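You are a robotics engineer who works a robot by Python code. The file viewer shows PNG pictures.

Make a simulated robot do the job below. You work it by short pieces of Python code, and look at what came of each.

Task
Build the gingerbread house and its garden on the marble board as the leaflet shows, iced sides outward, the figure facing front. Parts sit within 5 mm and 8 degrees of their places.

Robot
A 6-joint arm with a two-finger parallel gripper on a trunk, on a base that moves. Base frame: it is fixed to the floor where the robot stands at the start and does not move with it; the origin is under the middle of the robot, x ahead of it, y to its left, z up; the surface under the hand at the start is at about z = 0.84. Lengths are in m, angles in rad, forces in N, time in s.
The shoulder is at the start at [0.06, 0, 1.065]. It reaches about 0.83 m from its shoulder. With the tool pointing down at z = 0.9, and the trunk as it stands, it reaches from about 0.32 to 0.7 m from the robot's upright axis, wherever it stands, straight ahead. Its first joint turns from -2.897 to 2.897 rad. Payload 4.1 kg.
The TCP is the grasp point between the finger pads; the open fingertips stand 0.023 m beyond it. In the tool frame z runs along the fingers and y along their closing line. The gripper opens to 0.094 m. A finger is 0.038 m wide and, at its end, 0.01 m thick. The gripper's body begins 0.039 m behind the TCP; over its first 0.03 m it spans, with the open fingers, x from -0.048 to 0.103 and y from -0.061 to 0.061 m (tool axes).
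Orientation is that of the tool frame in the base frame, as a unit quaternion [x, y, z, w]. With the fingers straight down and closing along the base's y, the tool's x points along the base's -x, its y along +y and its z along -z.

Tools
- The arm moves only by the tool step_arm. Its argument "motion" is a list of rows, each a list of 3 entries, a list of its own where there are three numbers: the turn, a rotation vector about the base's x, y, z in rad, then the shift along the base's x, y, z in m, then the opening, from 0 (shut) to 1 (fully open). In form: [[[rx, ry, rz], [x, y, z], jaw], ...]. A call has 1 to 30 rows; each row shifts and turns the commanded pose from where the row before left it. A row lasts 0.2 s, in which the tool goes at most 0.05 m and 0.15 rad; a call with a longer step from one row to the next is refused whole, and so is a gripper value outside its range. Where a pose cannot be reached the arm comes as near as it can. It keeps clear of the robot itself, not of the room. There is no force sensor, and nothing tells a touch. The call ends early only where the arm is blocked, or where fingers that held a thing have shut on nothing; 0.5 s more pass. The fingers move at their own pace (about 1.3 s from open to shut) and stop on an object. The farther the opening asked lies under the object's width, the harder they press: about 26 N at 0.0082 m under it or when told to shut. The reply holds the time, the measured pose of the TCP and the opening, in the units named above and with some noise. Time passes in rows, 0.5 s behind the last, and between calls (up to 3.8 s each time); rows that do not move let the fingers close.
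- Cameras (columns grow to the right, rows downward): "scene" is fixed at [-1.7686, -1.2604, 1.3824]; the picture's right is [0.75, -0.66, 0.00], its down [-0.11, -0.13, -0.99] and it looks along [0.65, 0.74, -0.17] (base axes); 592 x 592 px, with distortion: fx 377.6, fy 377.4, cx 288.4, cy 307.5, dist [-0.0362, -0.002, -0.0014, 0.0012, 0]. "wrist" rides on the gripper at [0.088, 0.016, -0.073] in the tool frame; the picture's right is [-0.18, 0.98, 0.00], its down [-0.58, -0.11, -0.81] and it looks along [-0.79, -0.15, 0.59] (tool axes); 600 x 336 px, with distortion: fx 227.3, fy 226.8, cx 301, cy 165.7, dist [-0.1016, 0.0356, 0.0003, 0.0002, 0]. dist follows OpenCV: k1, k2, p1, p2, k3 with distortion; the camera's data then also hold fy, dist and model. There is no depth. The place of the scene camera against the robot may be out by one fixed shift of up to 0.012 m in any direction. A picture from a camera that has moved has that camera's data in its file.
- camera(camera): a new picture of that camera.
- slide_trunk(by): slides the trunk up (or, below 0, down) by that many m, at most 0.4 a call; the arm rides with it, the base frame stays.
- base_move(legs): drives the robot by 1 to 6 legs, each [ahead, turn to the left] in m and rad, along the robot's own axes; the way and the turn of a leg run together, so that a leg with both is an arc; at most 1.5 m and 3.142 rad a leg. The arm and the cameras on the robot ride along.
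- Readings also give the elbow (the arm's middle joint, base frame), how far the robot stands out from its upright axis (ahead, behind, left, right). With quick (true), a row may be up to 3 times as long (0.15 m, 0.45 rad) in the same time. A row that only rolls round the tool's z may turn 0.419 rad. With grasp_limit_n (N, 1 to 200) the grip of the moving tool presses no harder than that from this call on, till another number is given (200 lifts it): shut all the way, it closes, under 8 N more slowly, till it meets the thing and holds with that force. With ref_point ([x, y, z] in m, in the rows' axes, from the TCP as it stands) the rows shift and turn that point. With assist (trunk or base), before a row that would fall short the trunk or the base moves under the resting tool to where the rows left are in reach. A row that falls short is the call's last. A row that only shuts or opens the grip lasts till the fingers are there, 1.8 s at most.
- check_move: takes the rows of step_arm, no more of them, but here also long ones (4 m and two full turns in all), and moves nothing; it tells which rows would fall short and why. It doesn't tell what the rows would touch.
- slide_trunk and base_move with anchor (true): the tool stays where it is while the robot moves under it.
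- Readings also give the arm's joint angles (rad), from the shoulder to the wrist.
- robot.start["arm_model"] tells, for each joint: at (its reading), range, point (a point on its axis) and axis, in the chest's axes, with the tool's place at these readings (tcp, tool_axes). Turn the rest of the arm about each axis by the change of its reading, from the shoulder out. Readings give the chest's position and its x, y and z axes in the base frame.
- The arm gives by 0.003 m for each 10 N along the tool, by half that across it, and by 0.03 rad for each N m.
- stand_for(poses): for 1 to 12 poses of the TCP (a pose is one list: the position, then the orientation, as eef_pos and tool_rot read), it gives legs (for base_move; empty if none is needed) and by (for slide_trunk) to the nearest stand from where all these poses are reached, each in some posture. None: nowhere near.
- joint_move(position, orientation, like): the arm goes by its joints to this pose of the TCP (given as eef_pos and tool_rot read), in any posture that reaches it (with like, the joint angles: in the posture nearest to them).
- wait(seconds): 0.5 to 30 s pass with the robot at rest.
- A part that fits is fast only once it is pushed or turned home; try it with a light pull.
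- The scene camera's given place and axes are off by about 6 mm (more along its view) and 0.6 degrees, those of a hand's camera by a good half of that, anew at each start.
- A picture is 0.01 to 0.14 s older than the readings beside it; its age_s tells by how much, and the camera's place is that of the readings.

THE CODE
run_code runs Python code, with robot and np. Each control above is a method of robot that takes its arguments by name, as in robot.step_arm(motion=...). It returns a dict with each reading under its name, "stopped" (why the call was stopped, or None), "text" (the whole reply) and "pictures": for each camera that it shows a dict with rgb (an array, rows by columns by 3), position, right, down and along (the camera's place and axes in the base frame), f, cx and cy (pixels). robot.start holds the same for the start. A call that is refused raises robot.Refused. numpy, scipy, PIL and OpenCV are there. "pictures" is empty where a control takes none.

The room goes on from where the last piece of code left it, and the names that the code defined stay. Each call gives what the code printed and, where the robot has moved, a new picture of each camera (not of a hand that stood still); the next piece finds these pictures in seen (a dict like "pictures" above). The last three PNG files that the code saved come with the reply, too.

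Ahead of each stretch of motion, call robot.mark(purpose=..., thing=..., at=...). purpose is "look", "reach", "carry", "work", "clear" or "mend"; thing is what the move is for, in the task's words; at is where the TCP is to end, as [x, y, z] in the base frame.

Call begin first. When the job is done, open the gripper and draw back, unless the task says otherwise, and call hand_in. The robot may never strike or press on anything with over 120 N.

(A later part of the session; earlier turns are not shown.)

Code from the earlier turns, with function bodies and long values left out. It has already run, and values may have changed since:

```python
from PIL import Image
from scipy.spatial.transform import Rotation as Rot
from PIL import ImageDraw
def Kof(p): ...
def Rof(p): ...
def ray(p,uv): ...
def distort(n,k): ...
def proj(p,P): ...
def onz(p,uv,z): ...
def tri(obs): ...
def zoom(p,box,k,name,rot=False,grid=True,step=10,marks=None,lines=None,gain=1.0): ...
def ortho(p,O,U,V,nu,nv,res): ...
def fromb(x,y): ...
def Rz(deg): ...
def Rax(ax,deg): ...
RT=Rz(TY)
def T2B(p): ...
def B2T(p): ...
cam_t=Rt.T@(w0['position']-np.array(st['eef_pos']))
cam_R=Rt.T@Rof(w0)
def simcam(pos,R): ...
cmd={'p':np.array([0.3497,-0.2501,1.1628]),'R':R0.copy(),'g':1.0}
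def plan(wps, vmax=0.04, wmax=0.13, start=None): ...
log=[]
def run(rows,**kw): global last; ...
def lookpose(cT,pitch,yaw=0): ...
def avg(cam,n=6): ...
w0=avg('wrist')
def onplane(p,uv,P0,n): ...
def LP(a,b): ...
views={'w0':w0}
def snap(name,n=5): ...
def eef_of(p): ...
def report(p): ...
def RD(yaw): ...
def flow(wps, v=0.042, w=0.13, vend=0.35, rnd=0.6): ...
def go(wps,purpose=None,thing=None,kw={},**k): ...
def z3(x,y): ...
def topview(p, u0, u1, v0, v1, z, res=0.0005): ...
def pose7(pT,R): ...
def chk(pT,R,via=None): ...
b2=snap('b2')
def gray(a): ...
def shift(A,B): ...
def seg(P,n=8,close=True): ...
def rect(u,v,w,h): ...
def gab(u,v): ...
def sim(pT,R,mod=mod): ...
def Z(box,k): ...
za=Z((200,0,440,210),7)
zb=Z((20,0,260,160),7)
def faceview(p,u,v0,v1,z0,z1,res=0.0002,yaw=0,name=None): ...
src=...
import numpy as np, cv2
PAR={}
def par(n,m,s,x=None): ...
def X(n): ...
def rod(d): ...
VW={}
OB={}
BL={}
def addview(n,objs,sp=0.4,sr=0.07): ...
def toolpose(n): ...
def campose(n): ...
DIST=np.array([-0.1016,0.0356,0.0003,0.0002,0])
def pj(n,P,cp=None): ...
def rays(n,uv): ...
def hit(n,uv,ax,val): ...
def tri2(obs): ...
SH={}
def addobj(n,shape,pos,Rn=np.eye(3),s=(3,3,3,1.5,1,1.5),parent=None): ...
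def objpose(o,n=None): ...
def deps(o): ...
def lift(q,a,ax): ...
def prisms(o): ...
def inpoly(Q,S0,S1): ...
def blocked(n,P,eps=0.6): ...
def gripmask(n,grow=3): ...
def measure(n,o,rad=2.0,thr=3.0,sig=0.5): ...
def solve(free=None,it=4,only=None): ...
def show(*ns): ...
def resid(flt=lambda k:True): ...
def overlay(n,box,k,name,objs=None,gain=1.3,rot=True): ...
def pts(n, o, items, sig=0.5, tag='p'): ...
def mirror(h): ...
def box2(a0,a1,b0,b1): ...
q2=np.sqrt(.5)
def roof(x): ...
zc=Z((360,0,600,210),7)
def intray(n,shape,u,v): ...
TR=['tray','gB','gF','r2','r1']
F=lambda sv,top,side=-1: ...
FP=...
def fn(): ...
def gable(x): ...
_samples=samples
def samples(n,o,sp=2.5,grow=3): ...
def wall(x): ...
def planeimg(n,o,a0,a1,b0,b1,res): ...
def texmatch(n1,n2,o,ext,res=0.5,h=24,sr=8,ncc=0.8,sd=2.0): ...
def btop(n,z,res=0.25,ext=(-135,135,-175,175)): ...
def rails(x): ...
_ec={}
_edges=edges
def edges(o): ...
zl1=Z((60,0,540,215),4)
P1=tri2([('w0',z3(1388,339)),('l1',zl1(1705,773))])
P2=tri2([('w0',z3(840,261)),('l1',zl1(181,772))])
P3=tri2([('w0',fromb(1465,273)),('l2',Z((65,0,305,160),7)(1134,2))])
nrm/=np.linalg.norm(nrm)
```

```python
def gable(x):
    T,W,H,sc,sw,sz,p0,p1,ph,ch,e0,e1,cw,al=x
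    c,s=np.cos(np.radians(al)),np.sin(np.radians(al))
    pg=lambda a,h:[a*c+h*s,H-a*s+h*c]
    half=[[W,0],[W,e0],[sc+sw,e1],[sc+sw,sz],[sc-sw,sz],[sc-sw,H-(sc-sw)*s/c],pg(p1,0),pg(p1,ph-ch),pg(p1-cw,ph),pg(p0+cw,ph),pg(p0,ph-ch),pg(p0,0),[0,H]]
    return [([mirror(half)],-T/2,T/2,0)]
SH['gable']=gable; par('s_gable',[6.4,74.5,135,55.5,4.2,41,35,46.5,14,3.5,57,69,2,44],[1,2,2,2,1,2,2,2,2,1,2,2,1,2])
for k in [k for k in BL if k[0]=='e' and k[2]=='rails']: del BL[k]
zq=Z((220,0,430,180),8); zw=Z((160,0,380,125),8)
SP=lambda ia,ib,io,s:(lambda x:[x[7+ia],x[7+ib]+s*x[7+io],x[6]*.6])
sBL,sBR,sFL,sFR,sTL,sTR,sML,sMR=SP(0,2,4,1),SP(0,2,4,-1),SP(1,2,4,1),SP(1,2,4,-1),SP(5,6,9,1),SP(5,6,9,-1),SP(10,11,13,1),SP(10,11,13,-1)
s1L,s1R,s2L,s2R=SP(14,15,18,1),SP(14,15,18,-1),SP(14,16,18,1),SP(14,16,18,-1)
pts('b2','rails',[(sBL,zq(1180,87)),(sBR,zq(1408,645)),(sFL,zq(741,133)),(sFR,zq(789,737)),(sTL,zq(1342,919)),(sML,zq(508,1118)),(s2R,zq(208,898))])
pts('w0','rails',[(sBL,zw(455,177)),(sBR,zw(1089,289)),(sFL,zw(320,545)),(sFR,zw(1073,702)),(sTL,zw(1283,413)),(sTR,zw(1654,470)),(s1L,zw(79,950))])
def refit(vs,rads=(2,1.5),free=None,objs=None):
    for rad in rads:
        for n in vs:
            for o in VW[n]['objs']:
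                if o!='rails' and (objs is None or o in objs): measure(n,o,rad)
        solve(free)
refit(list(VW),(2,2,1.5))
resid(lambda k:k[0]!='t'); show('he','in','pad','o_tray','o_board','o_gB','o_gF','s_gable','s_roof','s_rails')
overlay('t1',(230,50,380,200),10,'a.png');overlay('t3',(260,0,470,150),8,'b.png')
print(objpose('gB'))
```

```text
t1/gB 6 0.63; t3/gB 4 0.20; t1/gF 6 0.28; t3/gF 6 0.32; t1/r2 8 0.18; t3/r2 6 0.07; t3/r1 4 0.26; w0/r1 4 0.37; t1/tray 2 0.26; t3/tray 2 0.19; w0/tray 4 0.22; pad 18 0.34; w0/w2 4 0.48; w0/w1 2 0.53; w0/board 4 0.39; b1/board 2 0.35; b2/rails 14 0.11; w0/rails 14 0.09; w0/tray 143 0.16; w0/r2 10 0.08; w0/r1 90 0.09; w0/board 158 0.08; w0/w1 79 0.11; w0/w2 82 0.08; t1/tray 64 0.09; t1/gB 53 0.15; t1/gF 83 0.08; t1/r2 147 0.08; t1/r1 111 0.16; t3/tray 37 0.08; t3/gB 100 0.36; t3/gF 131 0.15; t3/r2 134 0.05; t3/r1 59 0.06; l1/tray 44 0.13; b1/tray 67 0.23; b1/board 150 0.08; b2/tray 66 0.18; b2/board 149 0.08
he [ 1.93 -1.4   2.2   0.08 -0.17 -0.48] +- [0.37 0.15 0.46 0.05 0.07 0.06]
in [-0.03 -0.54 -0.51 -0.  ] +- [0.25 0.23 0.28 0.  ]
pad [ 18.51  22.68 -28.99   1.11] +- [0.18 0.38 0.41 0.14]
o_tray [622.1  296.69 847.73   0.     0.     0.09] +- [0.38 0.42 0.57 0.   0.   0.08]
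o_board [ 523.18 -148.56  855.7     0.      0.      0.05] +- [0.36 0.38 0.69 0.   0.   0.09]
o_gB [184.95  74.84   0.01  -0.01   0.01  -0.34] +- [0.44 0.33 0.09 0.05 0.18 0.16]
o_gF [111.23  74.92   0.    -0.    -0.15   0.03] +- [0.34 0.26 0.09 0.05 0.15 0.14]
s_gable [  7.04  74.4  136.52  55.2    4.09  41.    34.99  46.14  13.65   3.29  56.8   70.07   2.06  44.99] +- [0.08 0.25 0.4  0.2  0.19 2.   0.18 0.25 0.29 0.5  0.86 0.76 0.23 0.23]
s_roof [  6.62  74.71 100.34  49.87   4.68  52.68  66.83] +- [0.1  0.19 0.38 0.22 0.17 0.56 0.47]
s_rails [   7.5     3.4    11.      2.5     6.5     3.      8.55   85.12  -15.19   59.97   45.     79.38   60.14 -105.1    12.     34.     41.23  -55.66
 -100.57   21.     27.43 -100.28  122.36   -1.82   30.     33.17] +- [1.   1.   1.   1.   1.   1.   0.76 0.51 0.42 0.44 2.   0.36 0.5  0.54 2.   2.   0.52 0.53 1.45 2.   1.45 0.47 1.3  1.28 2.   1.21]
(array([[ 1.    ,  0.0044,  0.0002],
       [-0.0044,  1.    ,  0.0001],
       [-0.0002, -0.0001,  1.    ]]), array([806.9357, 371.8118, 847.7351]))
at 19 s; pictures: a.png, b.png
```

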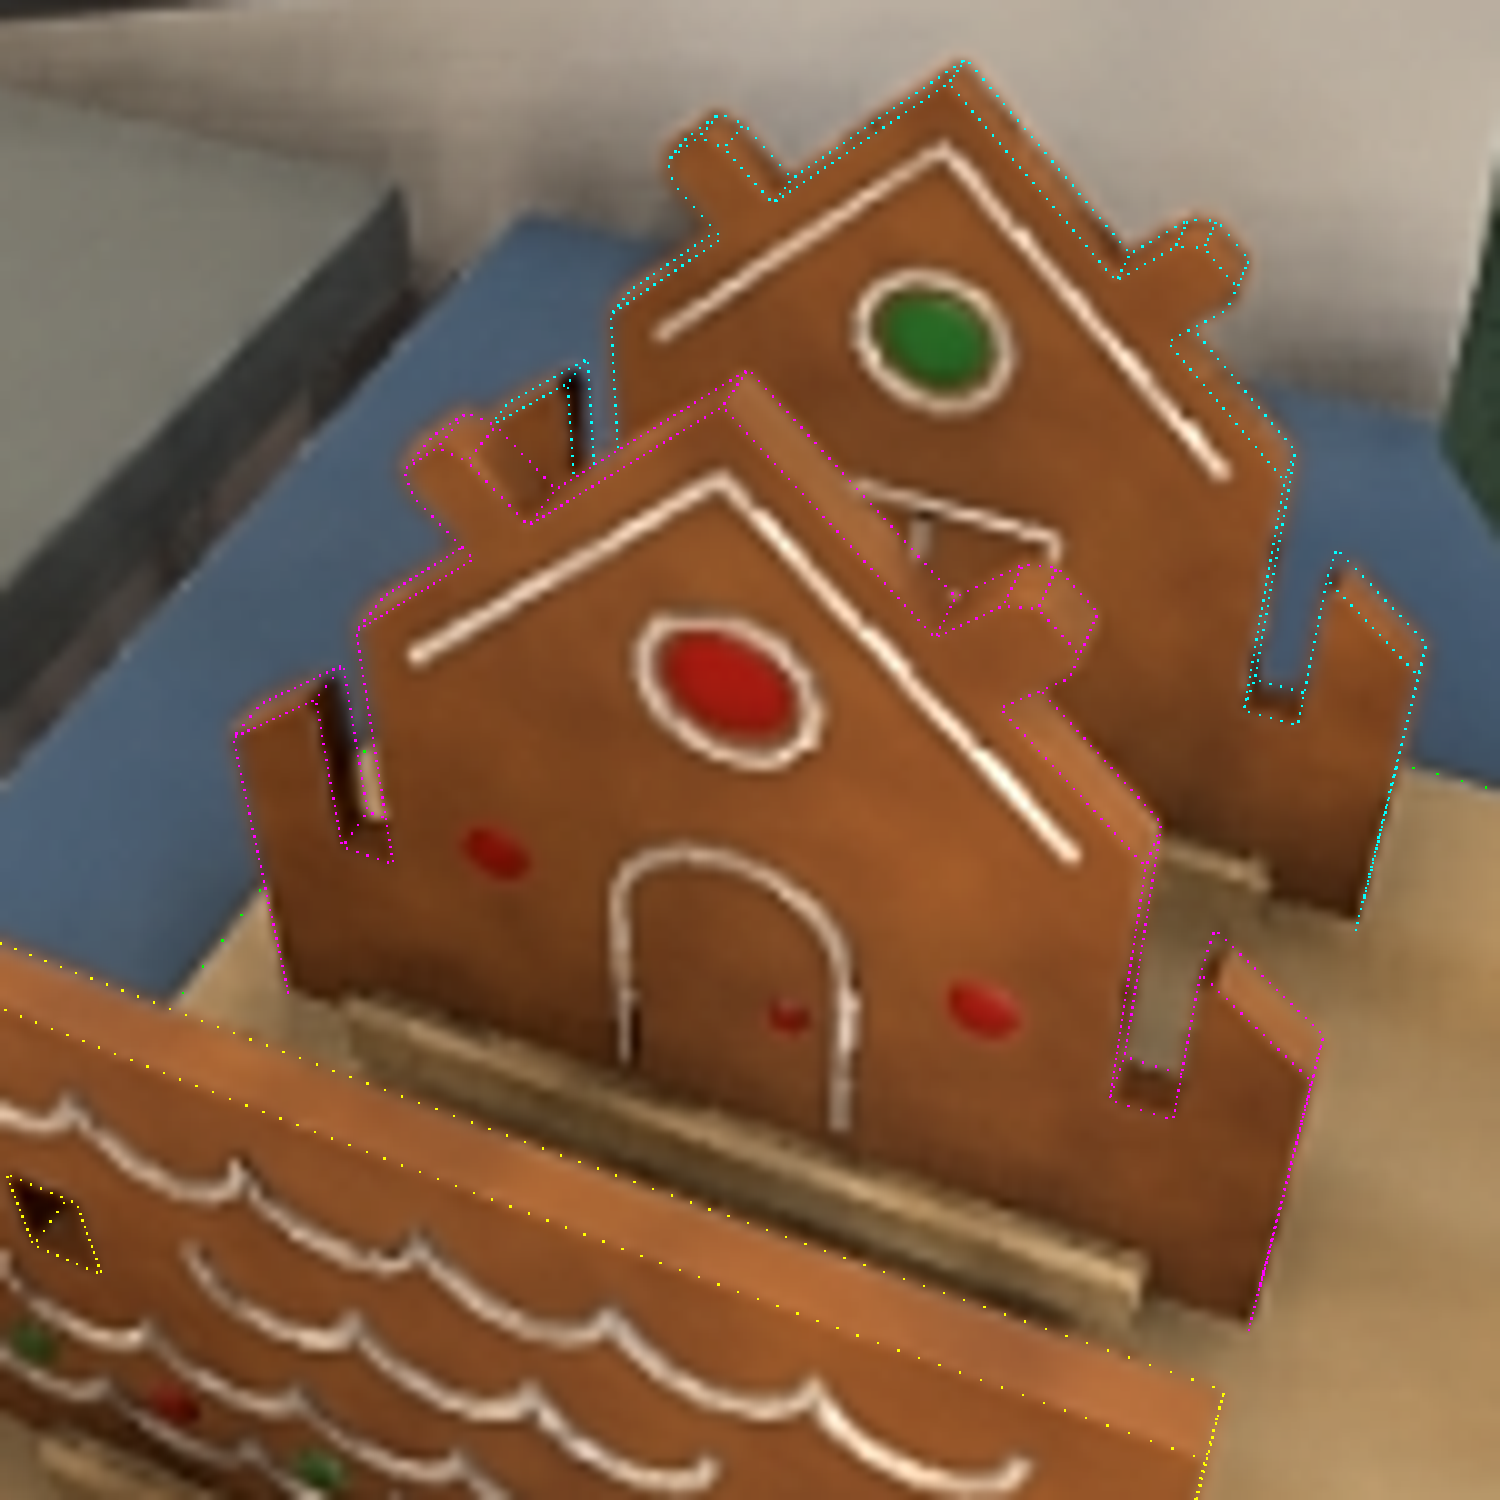

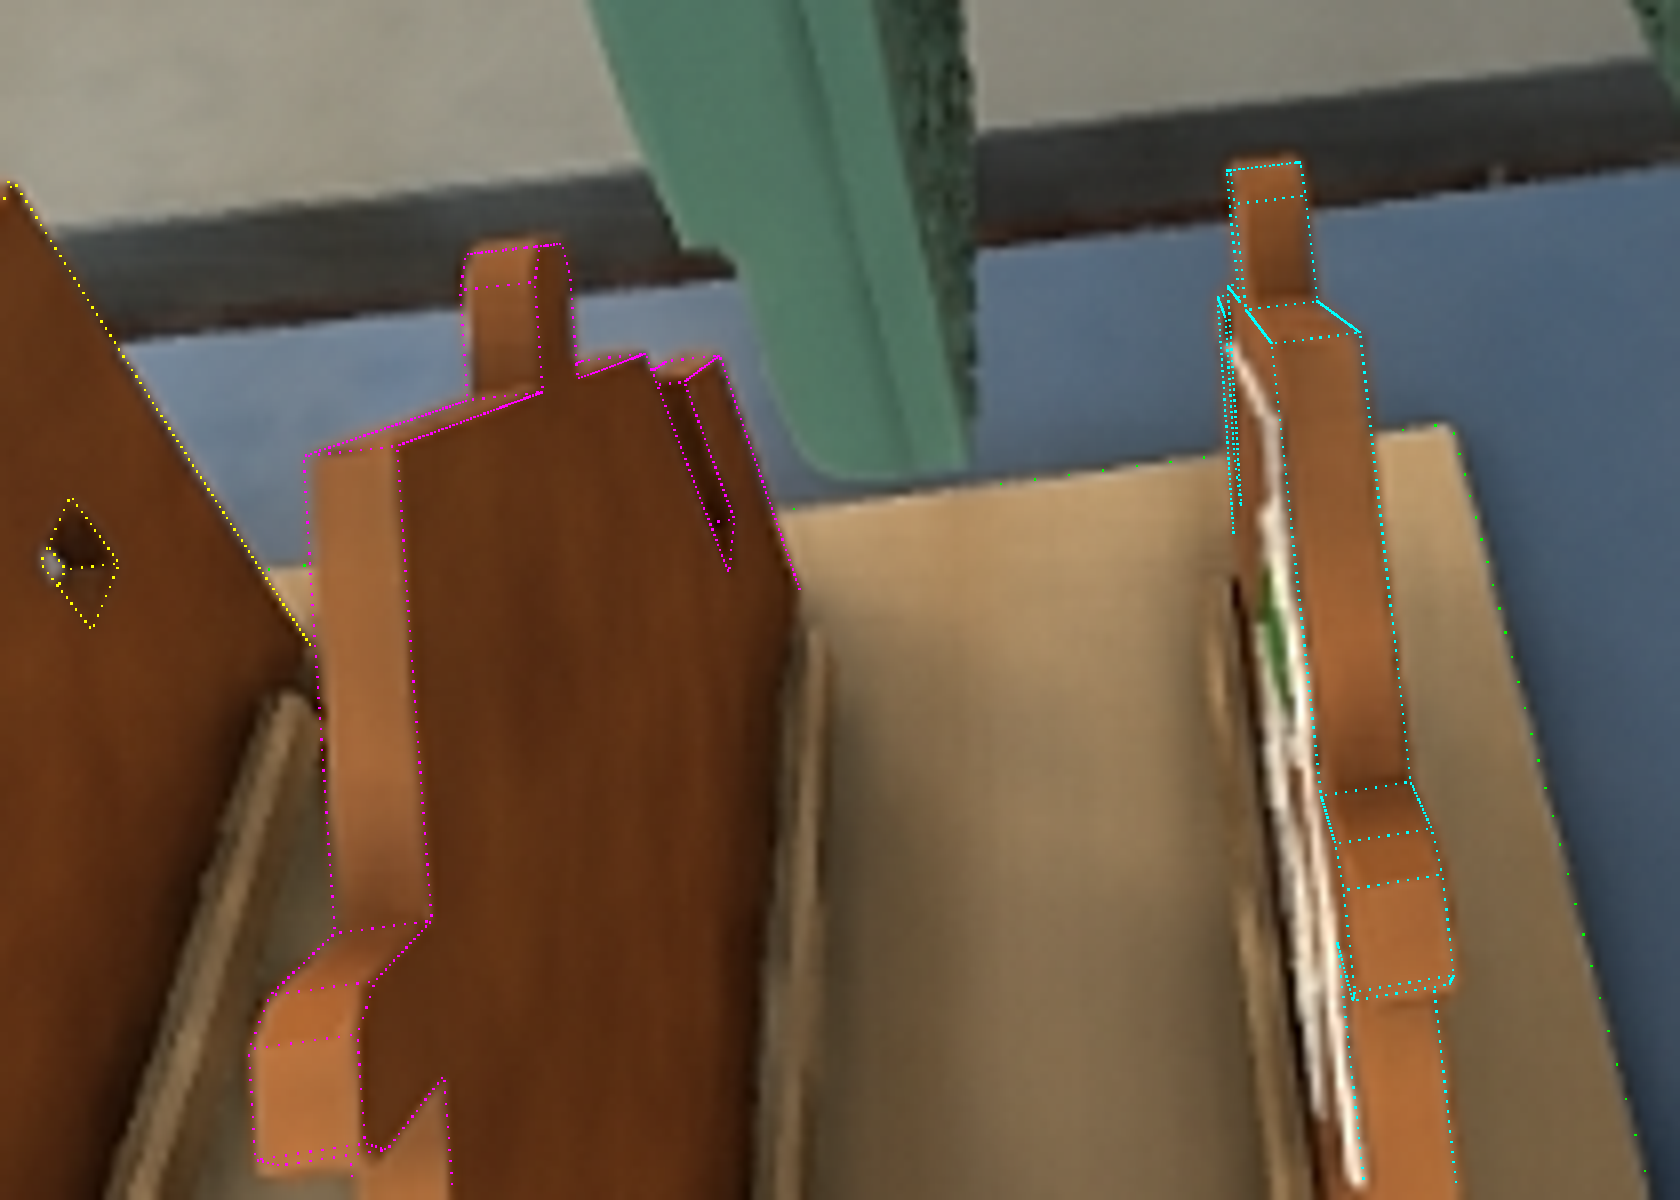

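```python
def mm(*a): return np.array(a,float).ravel()/1e3
def grip(g,**kw): return run([[[0,0,0],[0,0,0],g]],**kw)
def gograb(wps,thing,force=15,**k):
    rows=flow(wps,**k); t=robot.check_move(motion=rows)['text']; assert 'every row is in reach' in t,t
    robot.mark(purpose='reach',thing=thing,at=T2B(wps[-1][0]).round(4).tolist())
    return run(rows+[[[0,0,0],[0,0,0],0]],grasp_limit_n=force)
r=gograb([(mm(807,371.8,965.7),RD(89.9),0.3,0.025)],'back gable wall')
print(r['text'])
```

```text
t 21.6 T pos [0.8075 0.3734 0.9676] err mm [0.5 1.6 1.9] rot err deg [-0.16 -0.03  0.27] grip 0.0068 stopped None
clock: 21.6
eef_pos: [0.889, 0.0344, 0.9676]
tool_rot: [-0.556, 0.831, -0.001, -0.001]
grip_width: 0.0068
joint angles: [0.902, 1.014, 0.0, 0.822, -0.002, 1.307, -1.337]
elbow: [0.558, 0.0851, 1.1978]
joints allow a turn about the tool's z of: [4.363, -1.571]
trunk travel left (down, up): [-0.495, 0.095]
robot x, y, heading: [0.2344, 0.0899, 0.746]
stands out: [0.496, 0.261, 0.272, 0.54]
chest position: [0.2335, 0.0894, 1.0644]
chest axes: [[0.7362, 0.6768, 0.0001], [-0.6768, 0.7362, 0.0], [0.0, -0.0001, 1.0]]
at 22 s; pictures: scene, wrist
```

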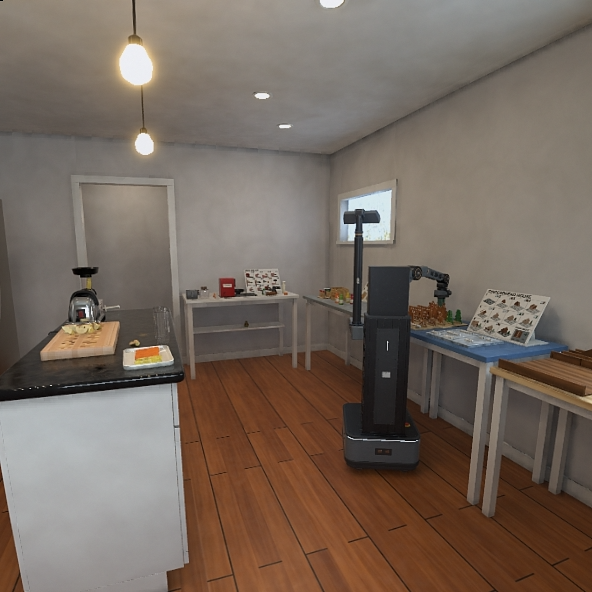

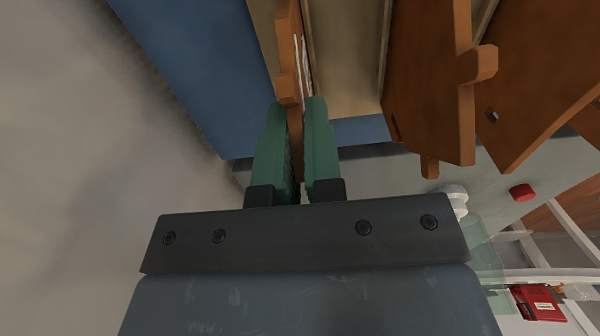

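```python
def rv(R): return np.degrees(Rot.from_matrix(R).as_rotvec())
def newview(n,objs,fit=None,free=[],rads=(2.5,1.5)):
    snap(n); addview(n,objs); refit([n],rads,free=['v_'+n]+free,objs=fit)
    R,t=toolpose(n); print(n,'tool',t.round(2),'vs cmd',(t-B2T(cmd['p'])*1e3).round(2),rv(R@(RT.T@cmd['R']).T).round(2)); show('v_'+n,*free); resid(lambda k:k[1]==n)
def clone(o,new,s):
    OB[new]=dict(OB[o]); par('o_'+new,X('o_'+o),s)
clone('gB','gB2',(.7,.2,.1,.03,.7,.7))
newview('g1',['tray','gB2','gF','r2','r1'],free=['o_gB2'])
def inhand(n,o):
    R,t=toolpose(n);Ro,to=objpose(o,n); return R.T@Ro,R.T@(to-t)
print(inhand('g1','gB2'))
overlay('g1',(240,0,600,210),5,'a.png')
```

```text
g1 tool [807.02 372.62 968.71] vs cmd [0.02 0.82 3.01] [-0.1  -0.06  0.21]
v_g1 [-0.28 -0.33  0.53  0.   -0.03  0.  ] +- [0.07 0.09 0.08 0.04 0.03 0.02]
o_gB2 [184.73  74.62  -0.03   0.01   0.33  -0.66] +- [0.5  0.12 0.1  0.03 0.16 0.4 ]
g1/tray 30 0.10; g1/gB2 95 0.28; g1/gF 237 0.25; g1/r2 108 0.11; g1/r1 14 0.09
(array([[ 0.0119, -0.9999,  0.0018],
       [-0.9999, -0.012 , -0.0068],
       [ 0.0069, -0.0018, -1.    ]]), array([  0.8259,   0.4358, 121.0138]))
at 22 s; pictures: a.png
```

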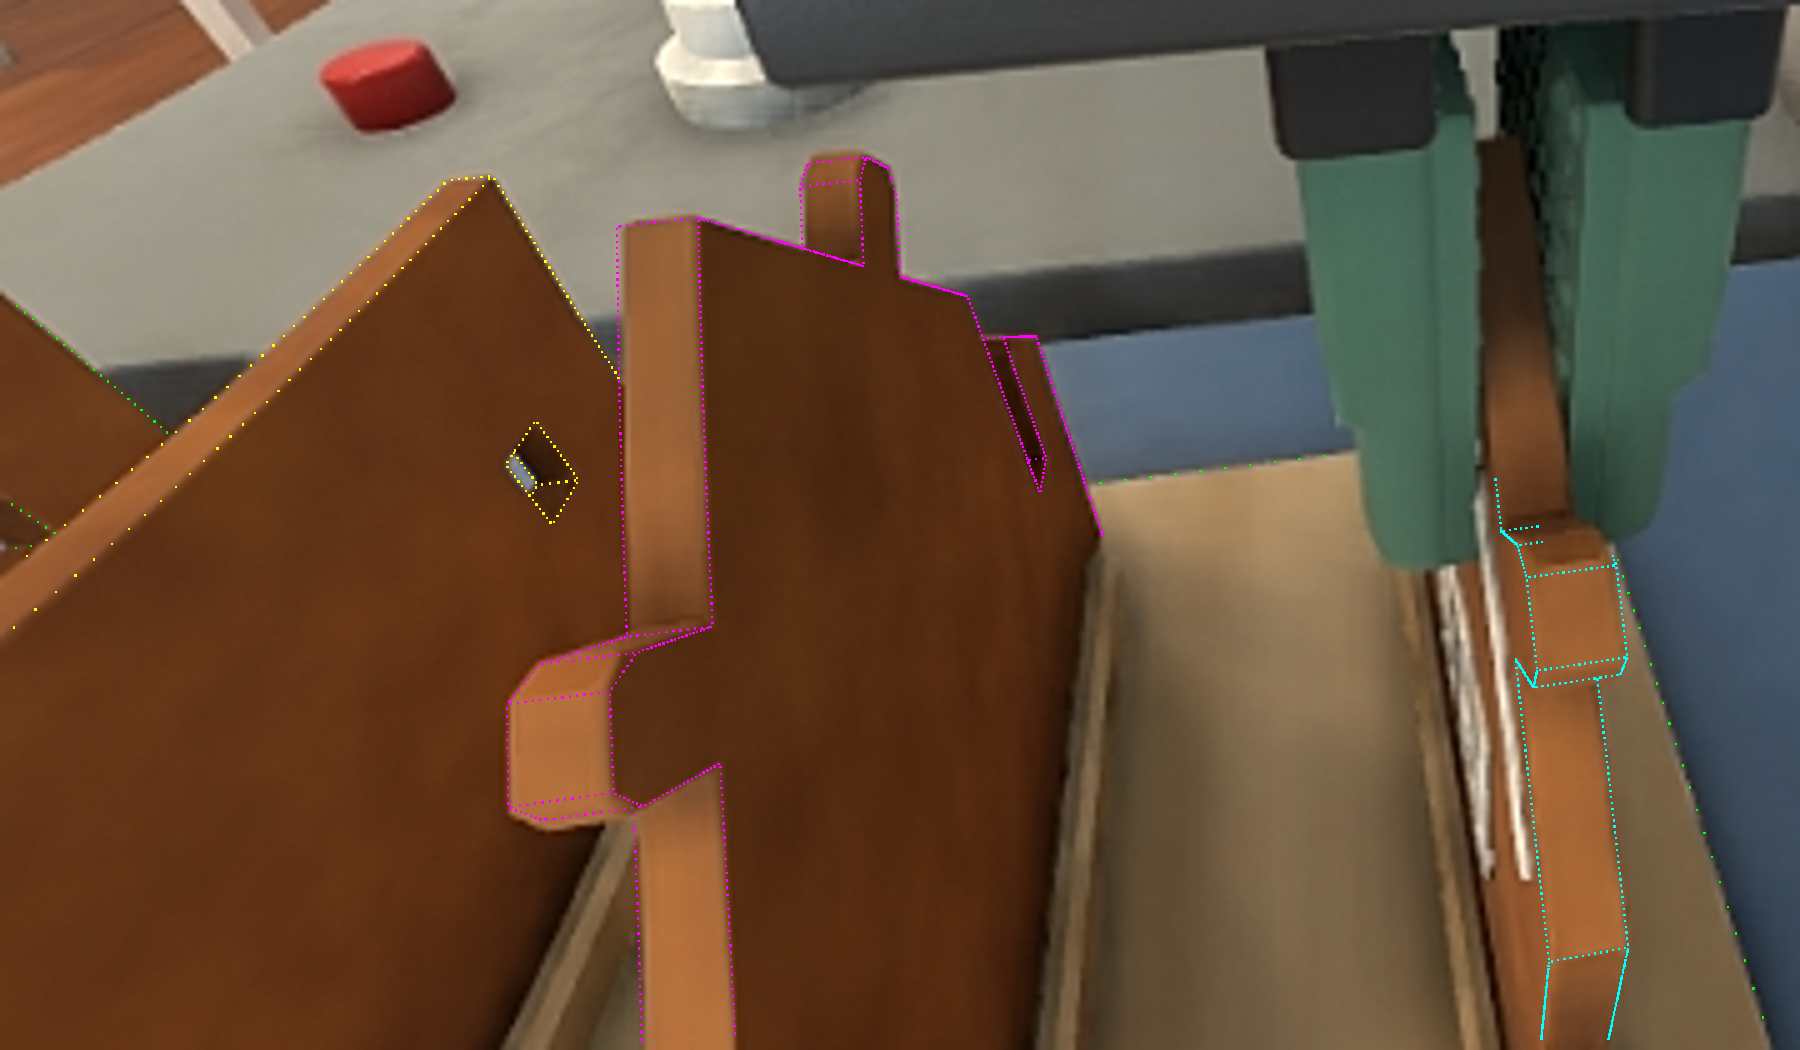

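```python
RH=np.array([[0,-1,0],[-1,0,0],[0,0,-1.]])
addobj('gBh','gable',[0.8,0,121],Rn=RH,s=(.4,.6,.4,.3,.3,.4),parent='tool')
def bpt(a,b,c=0):
    R,t=objpose('board'); return t+R@np.array([a,b,c],float)
tg=bpt(85,60); print(tg)
r=go([(mm(807,372,1000),None,0,0.03),(mm(803,362,1065),None,0),(mm(785,290,1100),RD(80),0),(mm(tg[0]+8,tg[1]+20,1070),RD(-85),0),(mm(tg[0],tg[1]-.8,1030),RD(-90),0),(mm(tg[0],tg[1]-.8,997),None,0,0.02)],'carry','back gable wall',w=0.145)
```

```text
[608.1235 -88.4832 855.6994]
29 rows
t 28.0 T pos [ 0.6109 -0.088   0.9958] err mm [ 2.8  1.3 -1.2] rot err deg [0.13 0.19 0.43] grip 0.0067 stopped None
at 28 s; pictures: scene, wrist
```

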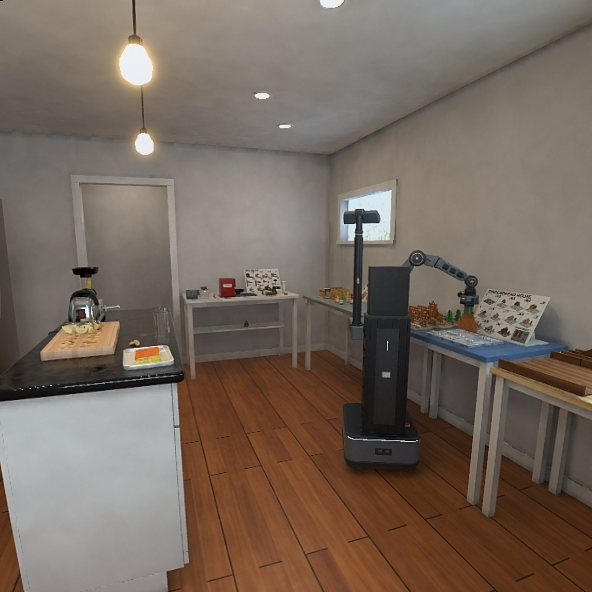

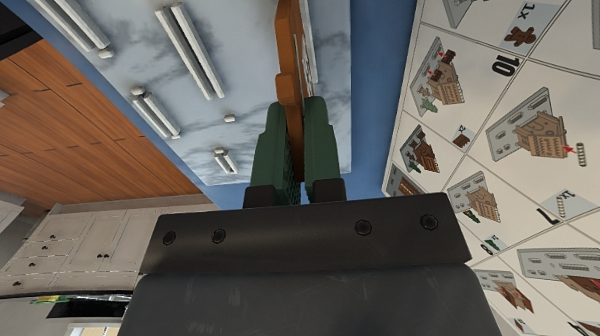

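```python
newview('p1',['board','rails','gBh'],free=['o_gBh'])
VW['g1']['objs']=['tray','gB2','gF','r2','r1']
for i in range(2):
    for a_ in ('l1','l2'): texmatch(a_,'p1','leaf',(-140,140,-200,200),ncc=0.85)
    refit(list(VW),(1.5,))
resid(lambda k:'p1' in k); show('he','in','o_board','o_tray','v_p1','o_gBh','s_gable','s_board')
print(inhand('g1','gB2'))
def onboard(o,n=None,ref='board'):
    R,t=objpose(ref);Ro,to=objpose(o,n); return R.T@Ro,R.T@(to-t)
Ro,to=onboard('gBh','p1'); print(to,rv(Ro@Rz(180)))
overlay('p1',(20,0,400,210),5,'a.png')
zoom(views['p1'],(20,0,260,190),8,'b.png',rot=True)
```

```text
p1 tool [609.73 -88.58 995.19] vs cmd [ 1.61  0.71 -1.81] [0.12 0.2  0.27]
v_p1 [-0.5  -0.21 -0.26 -0.03  0.01 -0.01] +- [0.23 0.36 0.26 0.05 0.06 0.06]
o_gBh [  0.34   0.4  121.5   -0.28  -0.37   0.31] +- [0.27 0.14 0.36 0.09 0.15 0.16]
p1/board 145 0.16; p1/gBh 133 0.24
l1/p1/leaf 254 0.03; l2/p1/leaf 116 0.04; p1/board 143 0.09; p1/gBh 139 0.24
he [ 1.67 -1.38  2.2   0.09 -0.16 -0.49] +- [0.3  0.13 0.4  0.03 0.05 0.05]
in [-0.01 -0.48 -0.45 -0.  ] +- [0.2  0.13 0.18 0.  ]
o_board [ 523.46 -148.33  855.33    0.      0.      0.06] +- [0.27 0.3  0.56 0.   0.   0.08]
o_tray [622.25 296.84 847.6    0.     0.     0.08] +- [0.29 0.33 0.46 0.   0.   0.07]
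v_p1 [-0.04 -0.65 -0.16  0.01 -0.01 -0.04] +- [0.27 0.31 0.21 0.05 0.05 0.05]
o_gBh [  0.62   0.48 121.05  -0.32  -0.06   0.25] +- [0.32 0.17 0.37 0.09 0.18 0.17]
s_gable [  6.69  74.49 136.44  55.23   4.07  40.98  34.82  46.36  13.91   2.63  56.75  70.09   1.87  44.95] +- [0.04 0.24 0.31 0.13 0.11 2.   0.12 0.15 0.09 0.25 0.73 0.69 0.1  0.12]
s_board [129.43 169.52  12.  ] +- [0.24 0.33 1.  ]
(array([[ 0.0102, -0.9999,  0.0014],
       [-0.9999, -0.0102, -0.0015],
       [ 0.0015, -0.0014, -1.    ]]), array([  0.6464,  -0.0384, 120.8726]))
[86.8714 60.1723 18.9135] [ 0.0929 -0.1318 -0.084 ]
at 28 s; pictures: a.png, b.png
```

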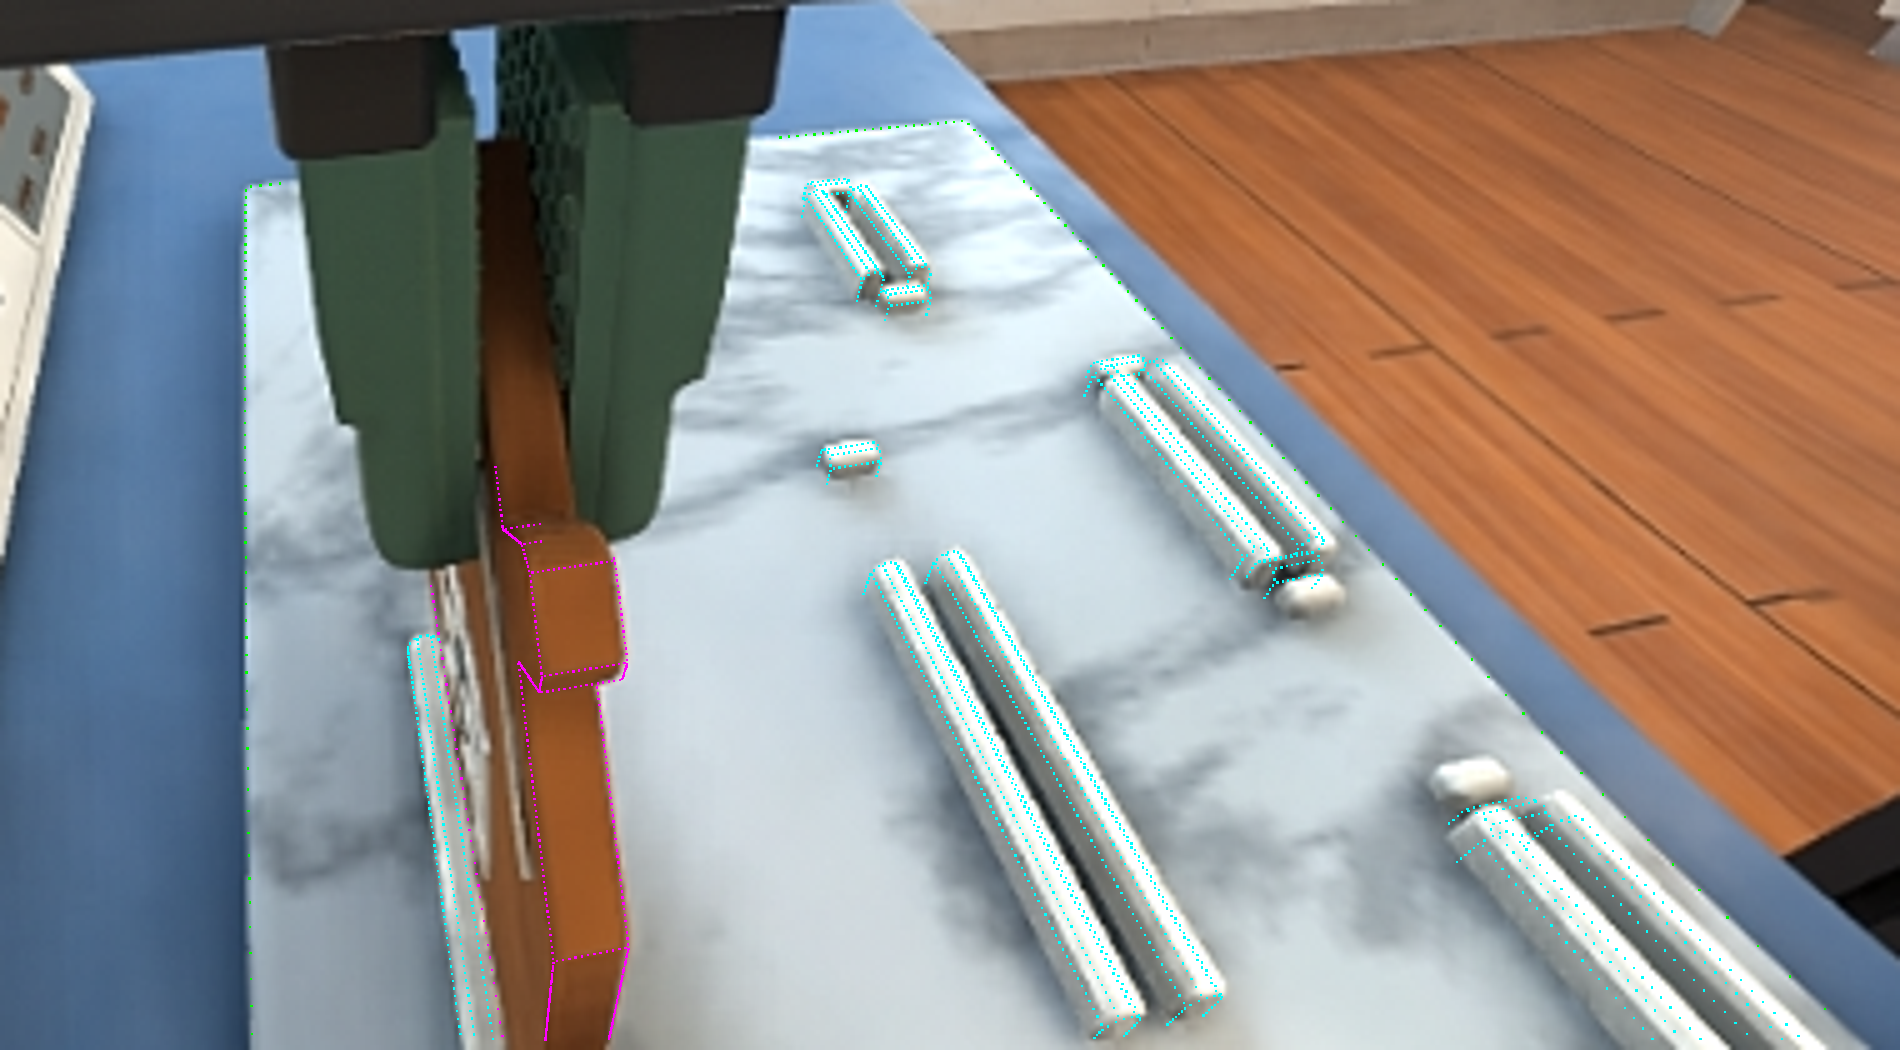

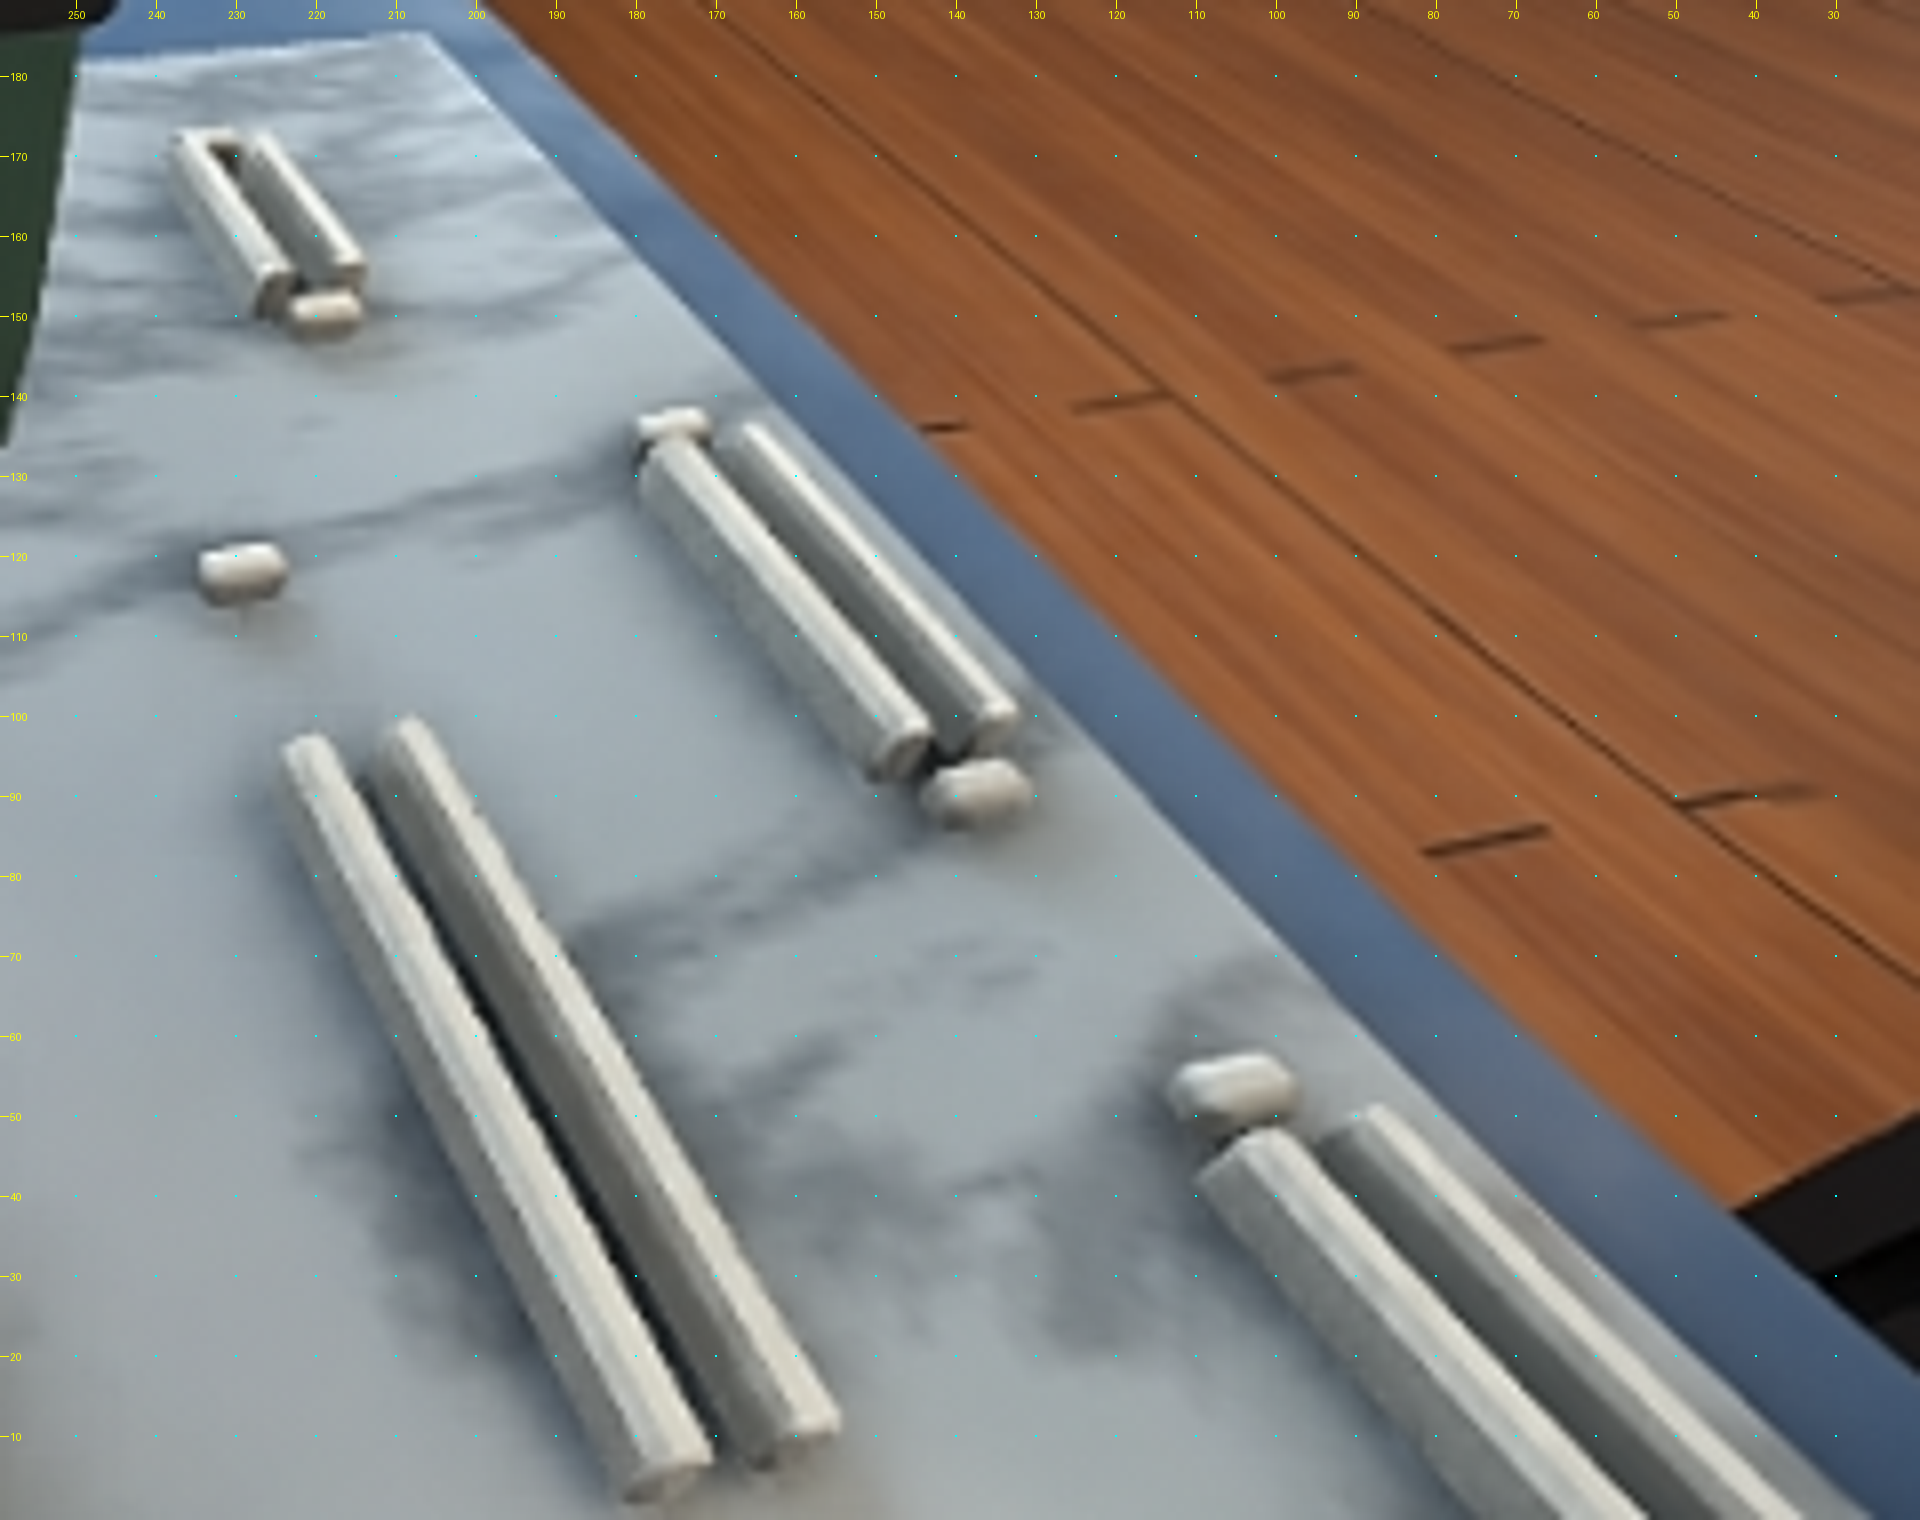

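```python
zp=Z((20,0,260,190),8)
pts('p1','rails',[(sFR,zp(243,574)),(sML,zp(326,314)),(s2L,zp(976,793)),(s1R,zp(1233,1092)),(s2R,zp(672,430))])
PAR['s_rails']['m'][[22,23,25]]=[120,0,36]
solve(free=['s_rails']); show('s_rails')
def nudge(steps,g=None,**kw):
    # steps: (dpos mm table frame, drot deg table frame)
    rows=[]
    for s_ in steps:
        dp=s_[0]; dr=s_[1] if len(s_)>1 else (0,0,0)
        rows.append([T2B(np.radians(dr)).tolist(),T2B(np.array(dp,float)/1e3).tolist(),cmd['g'] if g is None else g])
    return run(rows,**kw)
robot.mark(purpose='carry',thing='back gable wall',at=T2B(mm(bpt(85,60,121))).round(4).tolist())
r=nudge([((-1.9,-.2,-3),),((0,0,-4),),((0,0,-4),),((0,0,-4),),((0,0,-3),)])
```

```text
s_rails [   7.5     3.4    11.      2.5     6.5     3.      8.95   85.1   -15.35   60.01   45.     79.34   60.1  -105.11   12.     34.     41.2   -55.74
 -100.68   21.     27.32 -100.45  118.66    1.78   30.     36.77] +- [1.   1.   1.   1.   1.   1.   0.43 0.46 0.33 0.34 2.   0.33 0.46 0.49 2.   2.   0.49 0.42 1.43 2.   1.43 0.31 0.38 0.35 2.   0.27]
t 29.3 T pos [ 0.6093 -0.0893  0.9839] err mm [3.1 0.2 4.9] rot err deg [-0.44  0.16  0.27] grip 0.0068 stopped None
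at 29 s; pictures: scene, wrist
```

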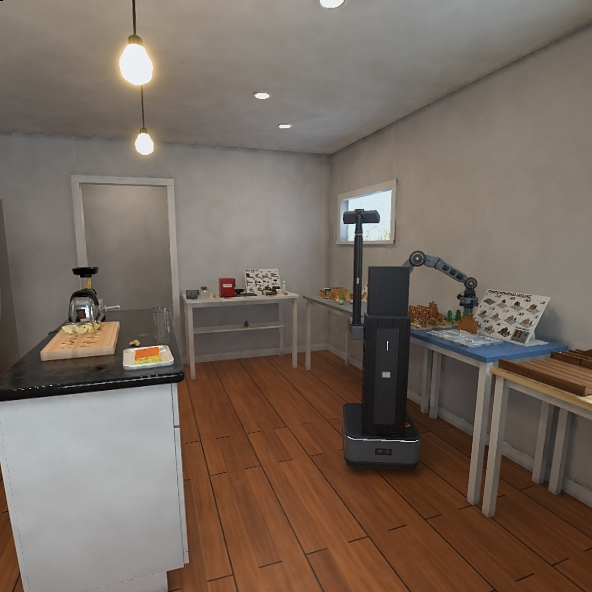

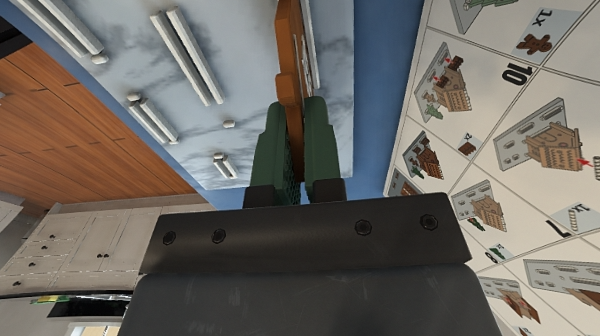

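```python
def bview(n,objs,free=[],rads=(2.5,1.5)):
    snap(n); addview(n,objs)
    for rad in rads:
        for a_ in ('l1','l2'): texmatch(a_,n,'leaf',(-140,140,-200,200),ncc=0.85)
        refit([n],(rad,),free=['v_'+n]+free)
    R,t=toolpose(n); print(n,'tool',t.round(2),'vs cmd',(t-B2T(cmd['p'])*1e3).round(2),rv(R@(RT.T@cmd['R']).T).round(2)); show('v_'+n,*free); resid(lambda k:n in k)
bview('p2',['board','rails','gBh'])
Ro,to=onboard('gBh','p2'); print(to,rv(Ro@Rz(180)))
overlay('p2',(140,0,400,210),6,'a.png')
```

```text
p2 tool [608.69 -88.47 983.78] vs cmd [2.46 1.02 4.78] [-0.37  0.12  0.25]
v_p2 [ 0.26  0.34 -0.11  0.06 -0.04 -0.02] +- [0.12 0.11 0.1  0.03 0.03 0.03]
l1/p2/leaf 232 0.03; l2/p2/leaf 108 0.04; p2/board 145 0.10; p2/gBh 140 0.44
[85.5061 59.6202  7.3986] [-0.4291 -0.1936 -0.0599]
at 29 s; pictures: a.png
```

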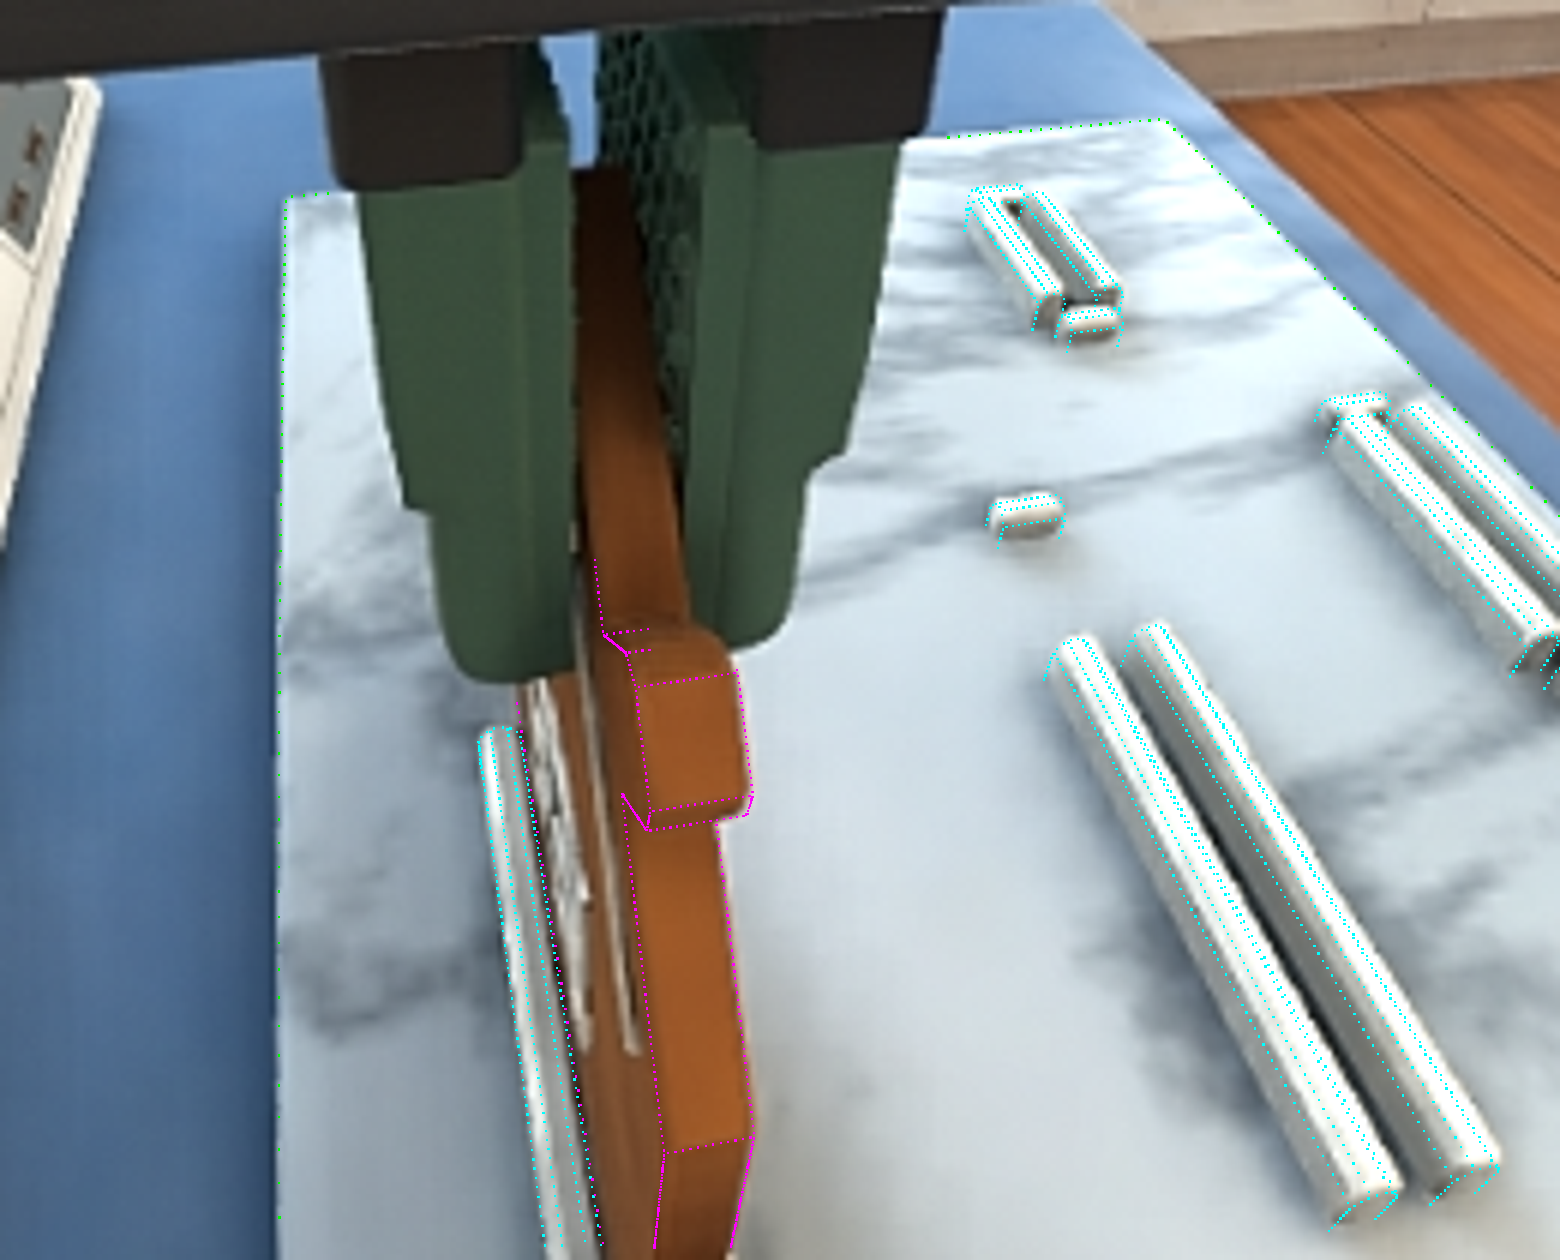

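```python
clone('gBh','gBh2',(1,1,1,1,1,1)); VW['p2']['objs']=['board','rails','gBh2']; BL.pop(('e','p2','gBh'))
refit(['p2'],(2,1.5),free=['o_gBh2']); show('o_gBh','o_gBh2')
Ro,to=onboard('gBh2','p2'); print(to,rv(Ro@Rz(180)))
def crop(n,box,k,gain=1.2): return np.array(Image.fromarray(np.clip(views[n]['rgb']*gain,0,255).astype(np.uint8)).crop(box).resize(((box[2]-box[0])*k,(box[3]-box[1])*k),Image.BICUBIC).rotate(180))
Image.fromarray(np.hstack([crop(n,(268,0,330,115),10,1.5) for n in('g1','p1','p2')])).save('a.png')
Image.fromarray(np.hstack([crop('p1',(140,0,200,50),15),crop('p2',(140,0,200,50),15)])).save('b.png')
for r in log[-3:]: print(r['joint angles'],r['chest position'])
# profile across the front groove from the earlier overhead picture
R,t=objpose('board')
for n in ('b1','b2'):
    print(n,R.T@(campose(n)[1]-t))
    A=np.arange(-30,0,.5);P=t+A[:,None,None]*R[:,0]+np.arange(25,60,1.)[None,:,None]*R[:,1]+[0,0,7]
    uv=pj(n,P).astype(np.float32); print(np.round(cv2.remap(gray(VW[n]['img']),uv[...,0],uv[...,1],cv2.INTER_CUBIC).mean(1)).astype(int))
```

```text
o_gBh [  0.62   0.48 121.05  -0.32  -0.06   0.25] +- [0.32 0.17 0.37 0.09 0.18 0.17]
o_gBh2 [  0.2    0.7  121.19  -0.36  -0.22   0.  ] +- [0.45 0.32 0.75 0.13 0.33 0.28]
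[85.7265 59.2056  7.2558] [-0.5863 -0.2366  0.191 ]
[0.902, 1.014, 0.0, 0.822, -0.002, 1.307, -1.337] [0.2335, 0.0894, 1.0644]
[1.805, 0.585, 0.0, 1.494, 0.0, 1.065, 0.901] [0.2336, 0.0893, 1.0643]
[1.803, 0.597, 0.0, 1.515, -0.007, 1.028, 0.906] [0.2326, 0.0904, 1.064]
b1 [  -7.887  -191.2101  246.9279]
[120 118 113 107 105 109 124 146 167 184 197 205 212 216 218 218 215 208 195 175 149 126 105  86  72  60  55  56  58  59  58  57  55  52  48  51  66
  98 135 169 192 205 214 219 220 216 210 204 200 193 179 160 139 123 117 116 118 121 124 126]
b2 [  -7.4626 -190.5449  246.5768]
[120 118 113 108 107 112 126 147 167 185 201 213 222 228 231 230 227 220 205 180 153 127 106  90  78  68  62  63  64  65  65  64  63  60  57  59  74
 105 144 178 201 211 217 222 222 219 213 207 201 193 180 161 139 122 114 113 116 119 122 124]
at 29 s; pictures: a.png, b.png
```

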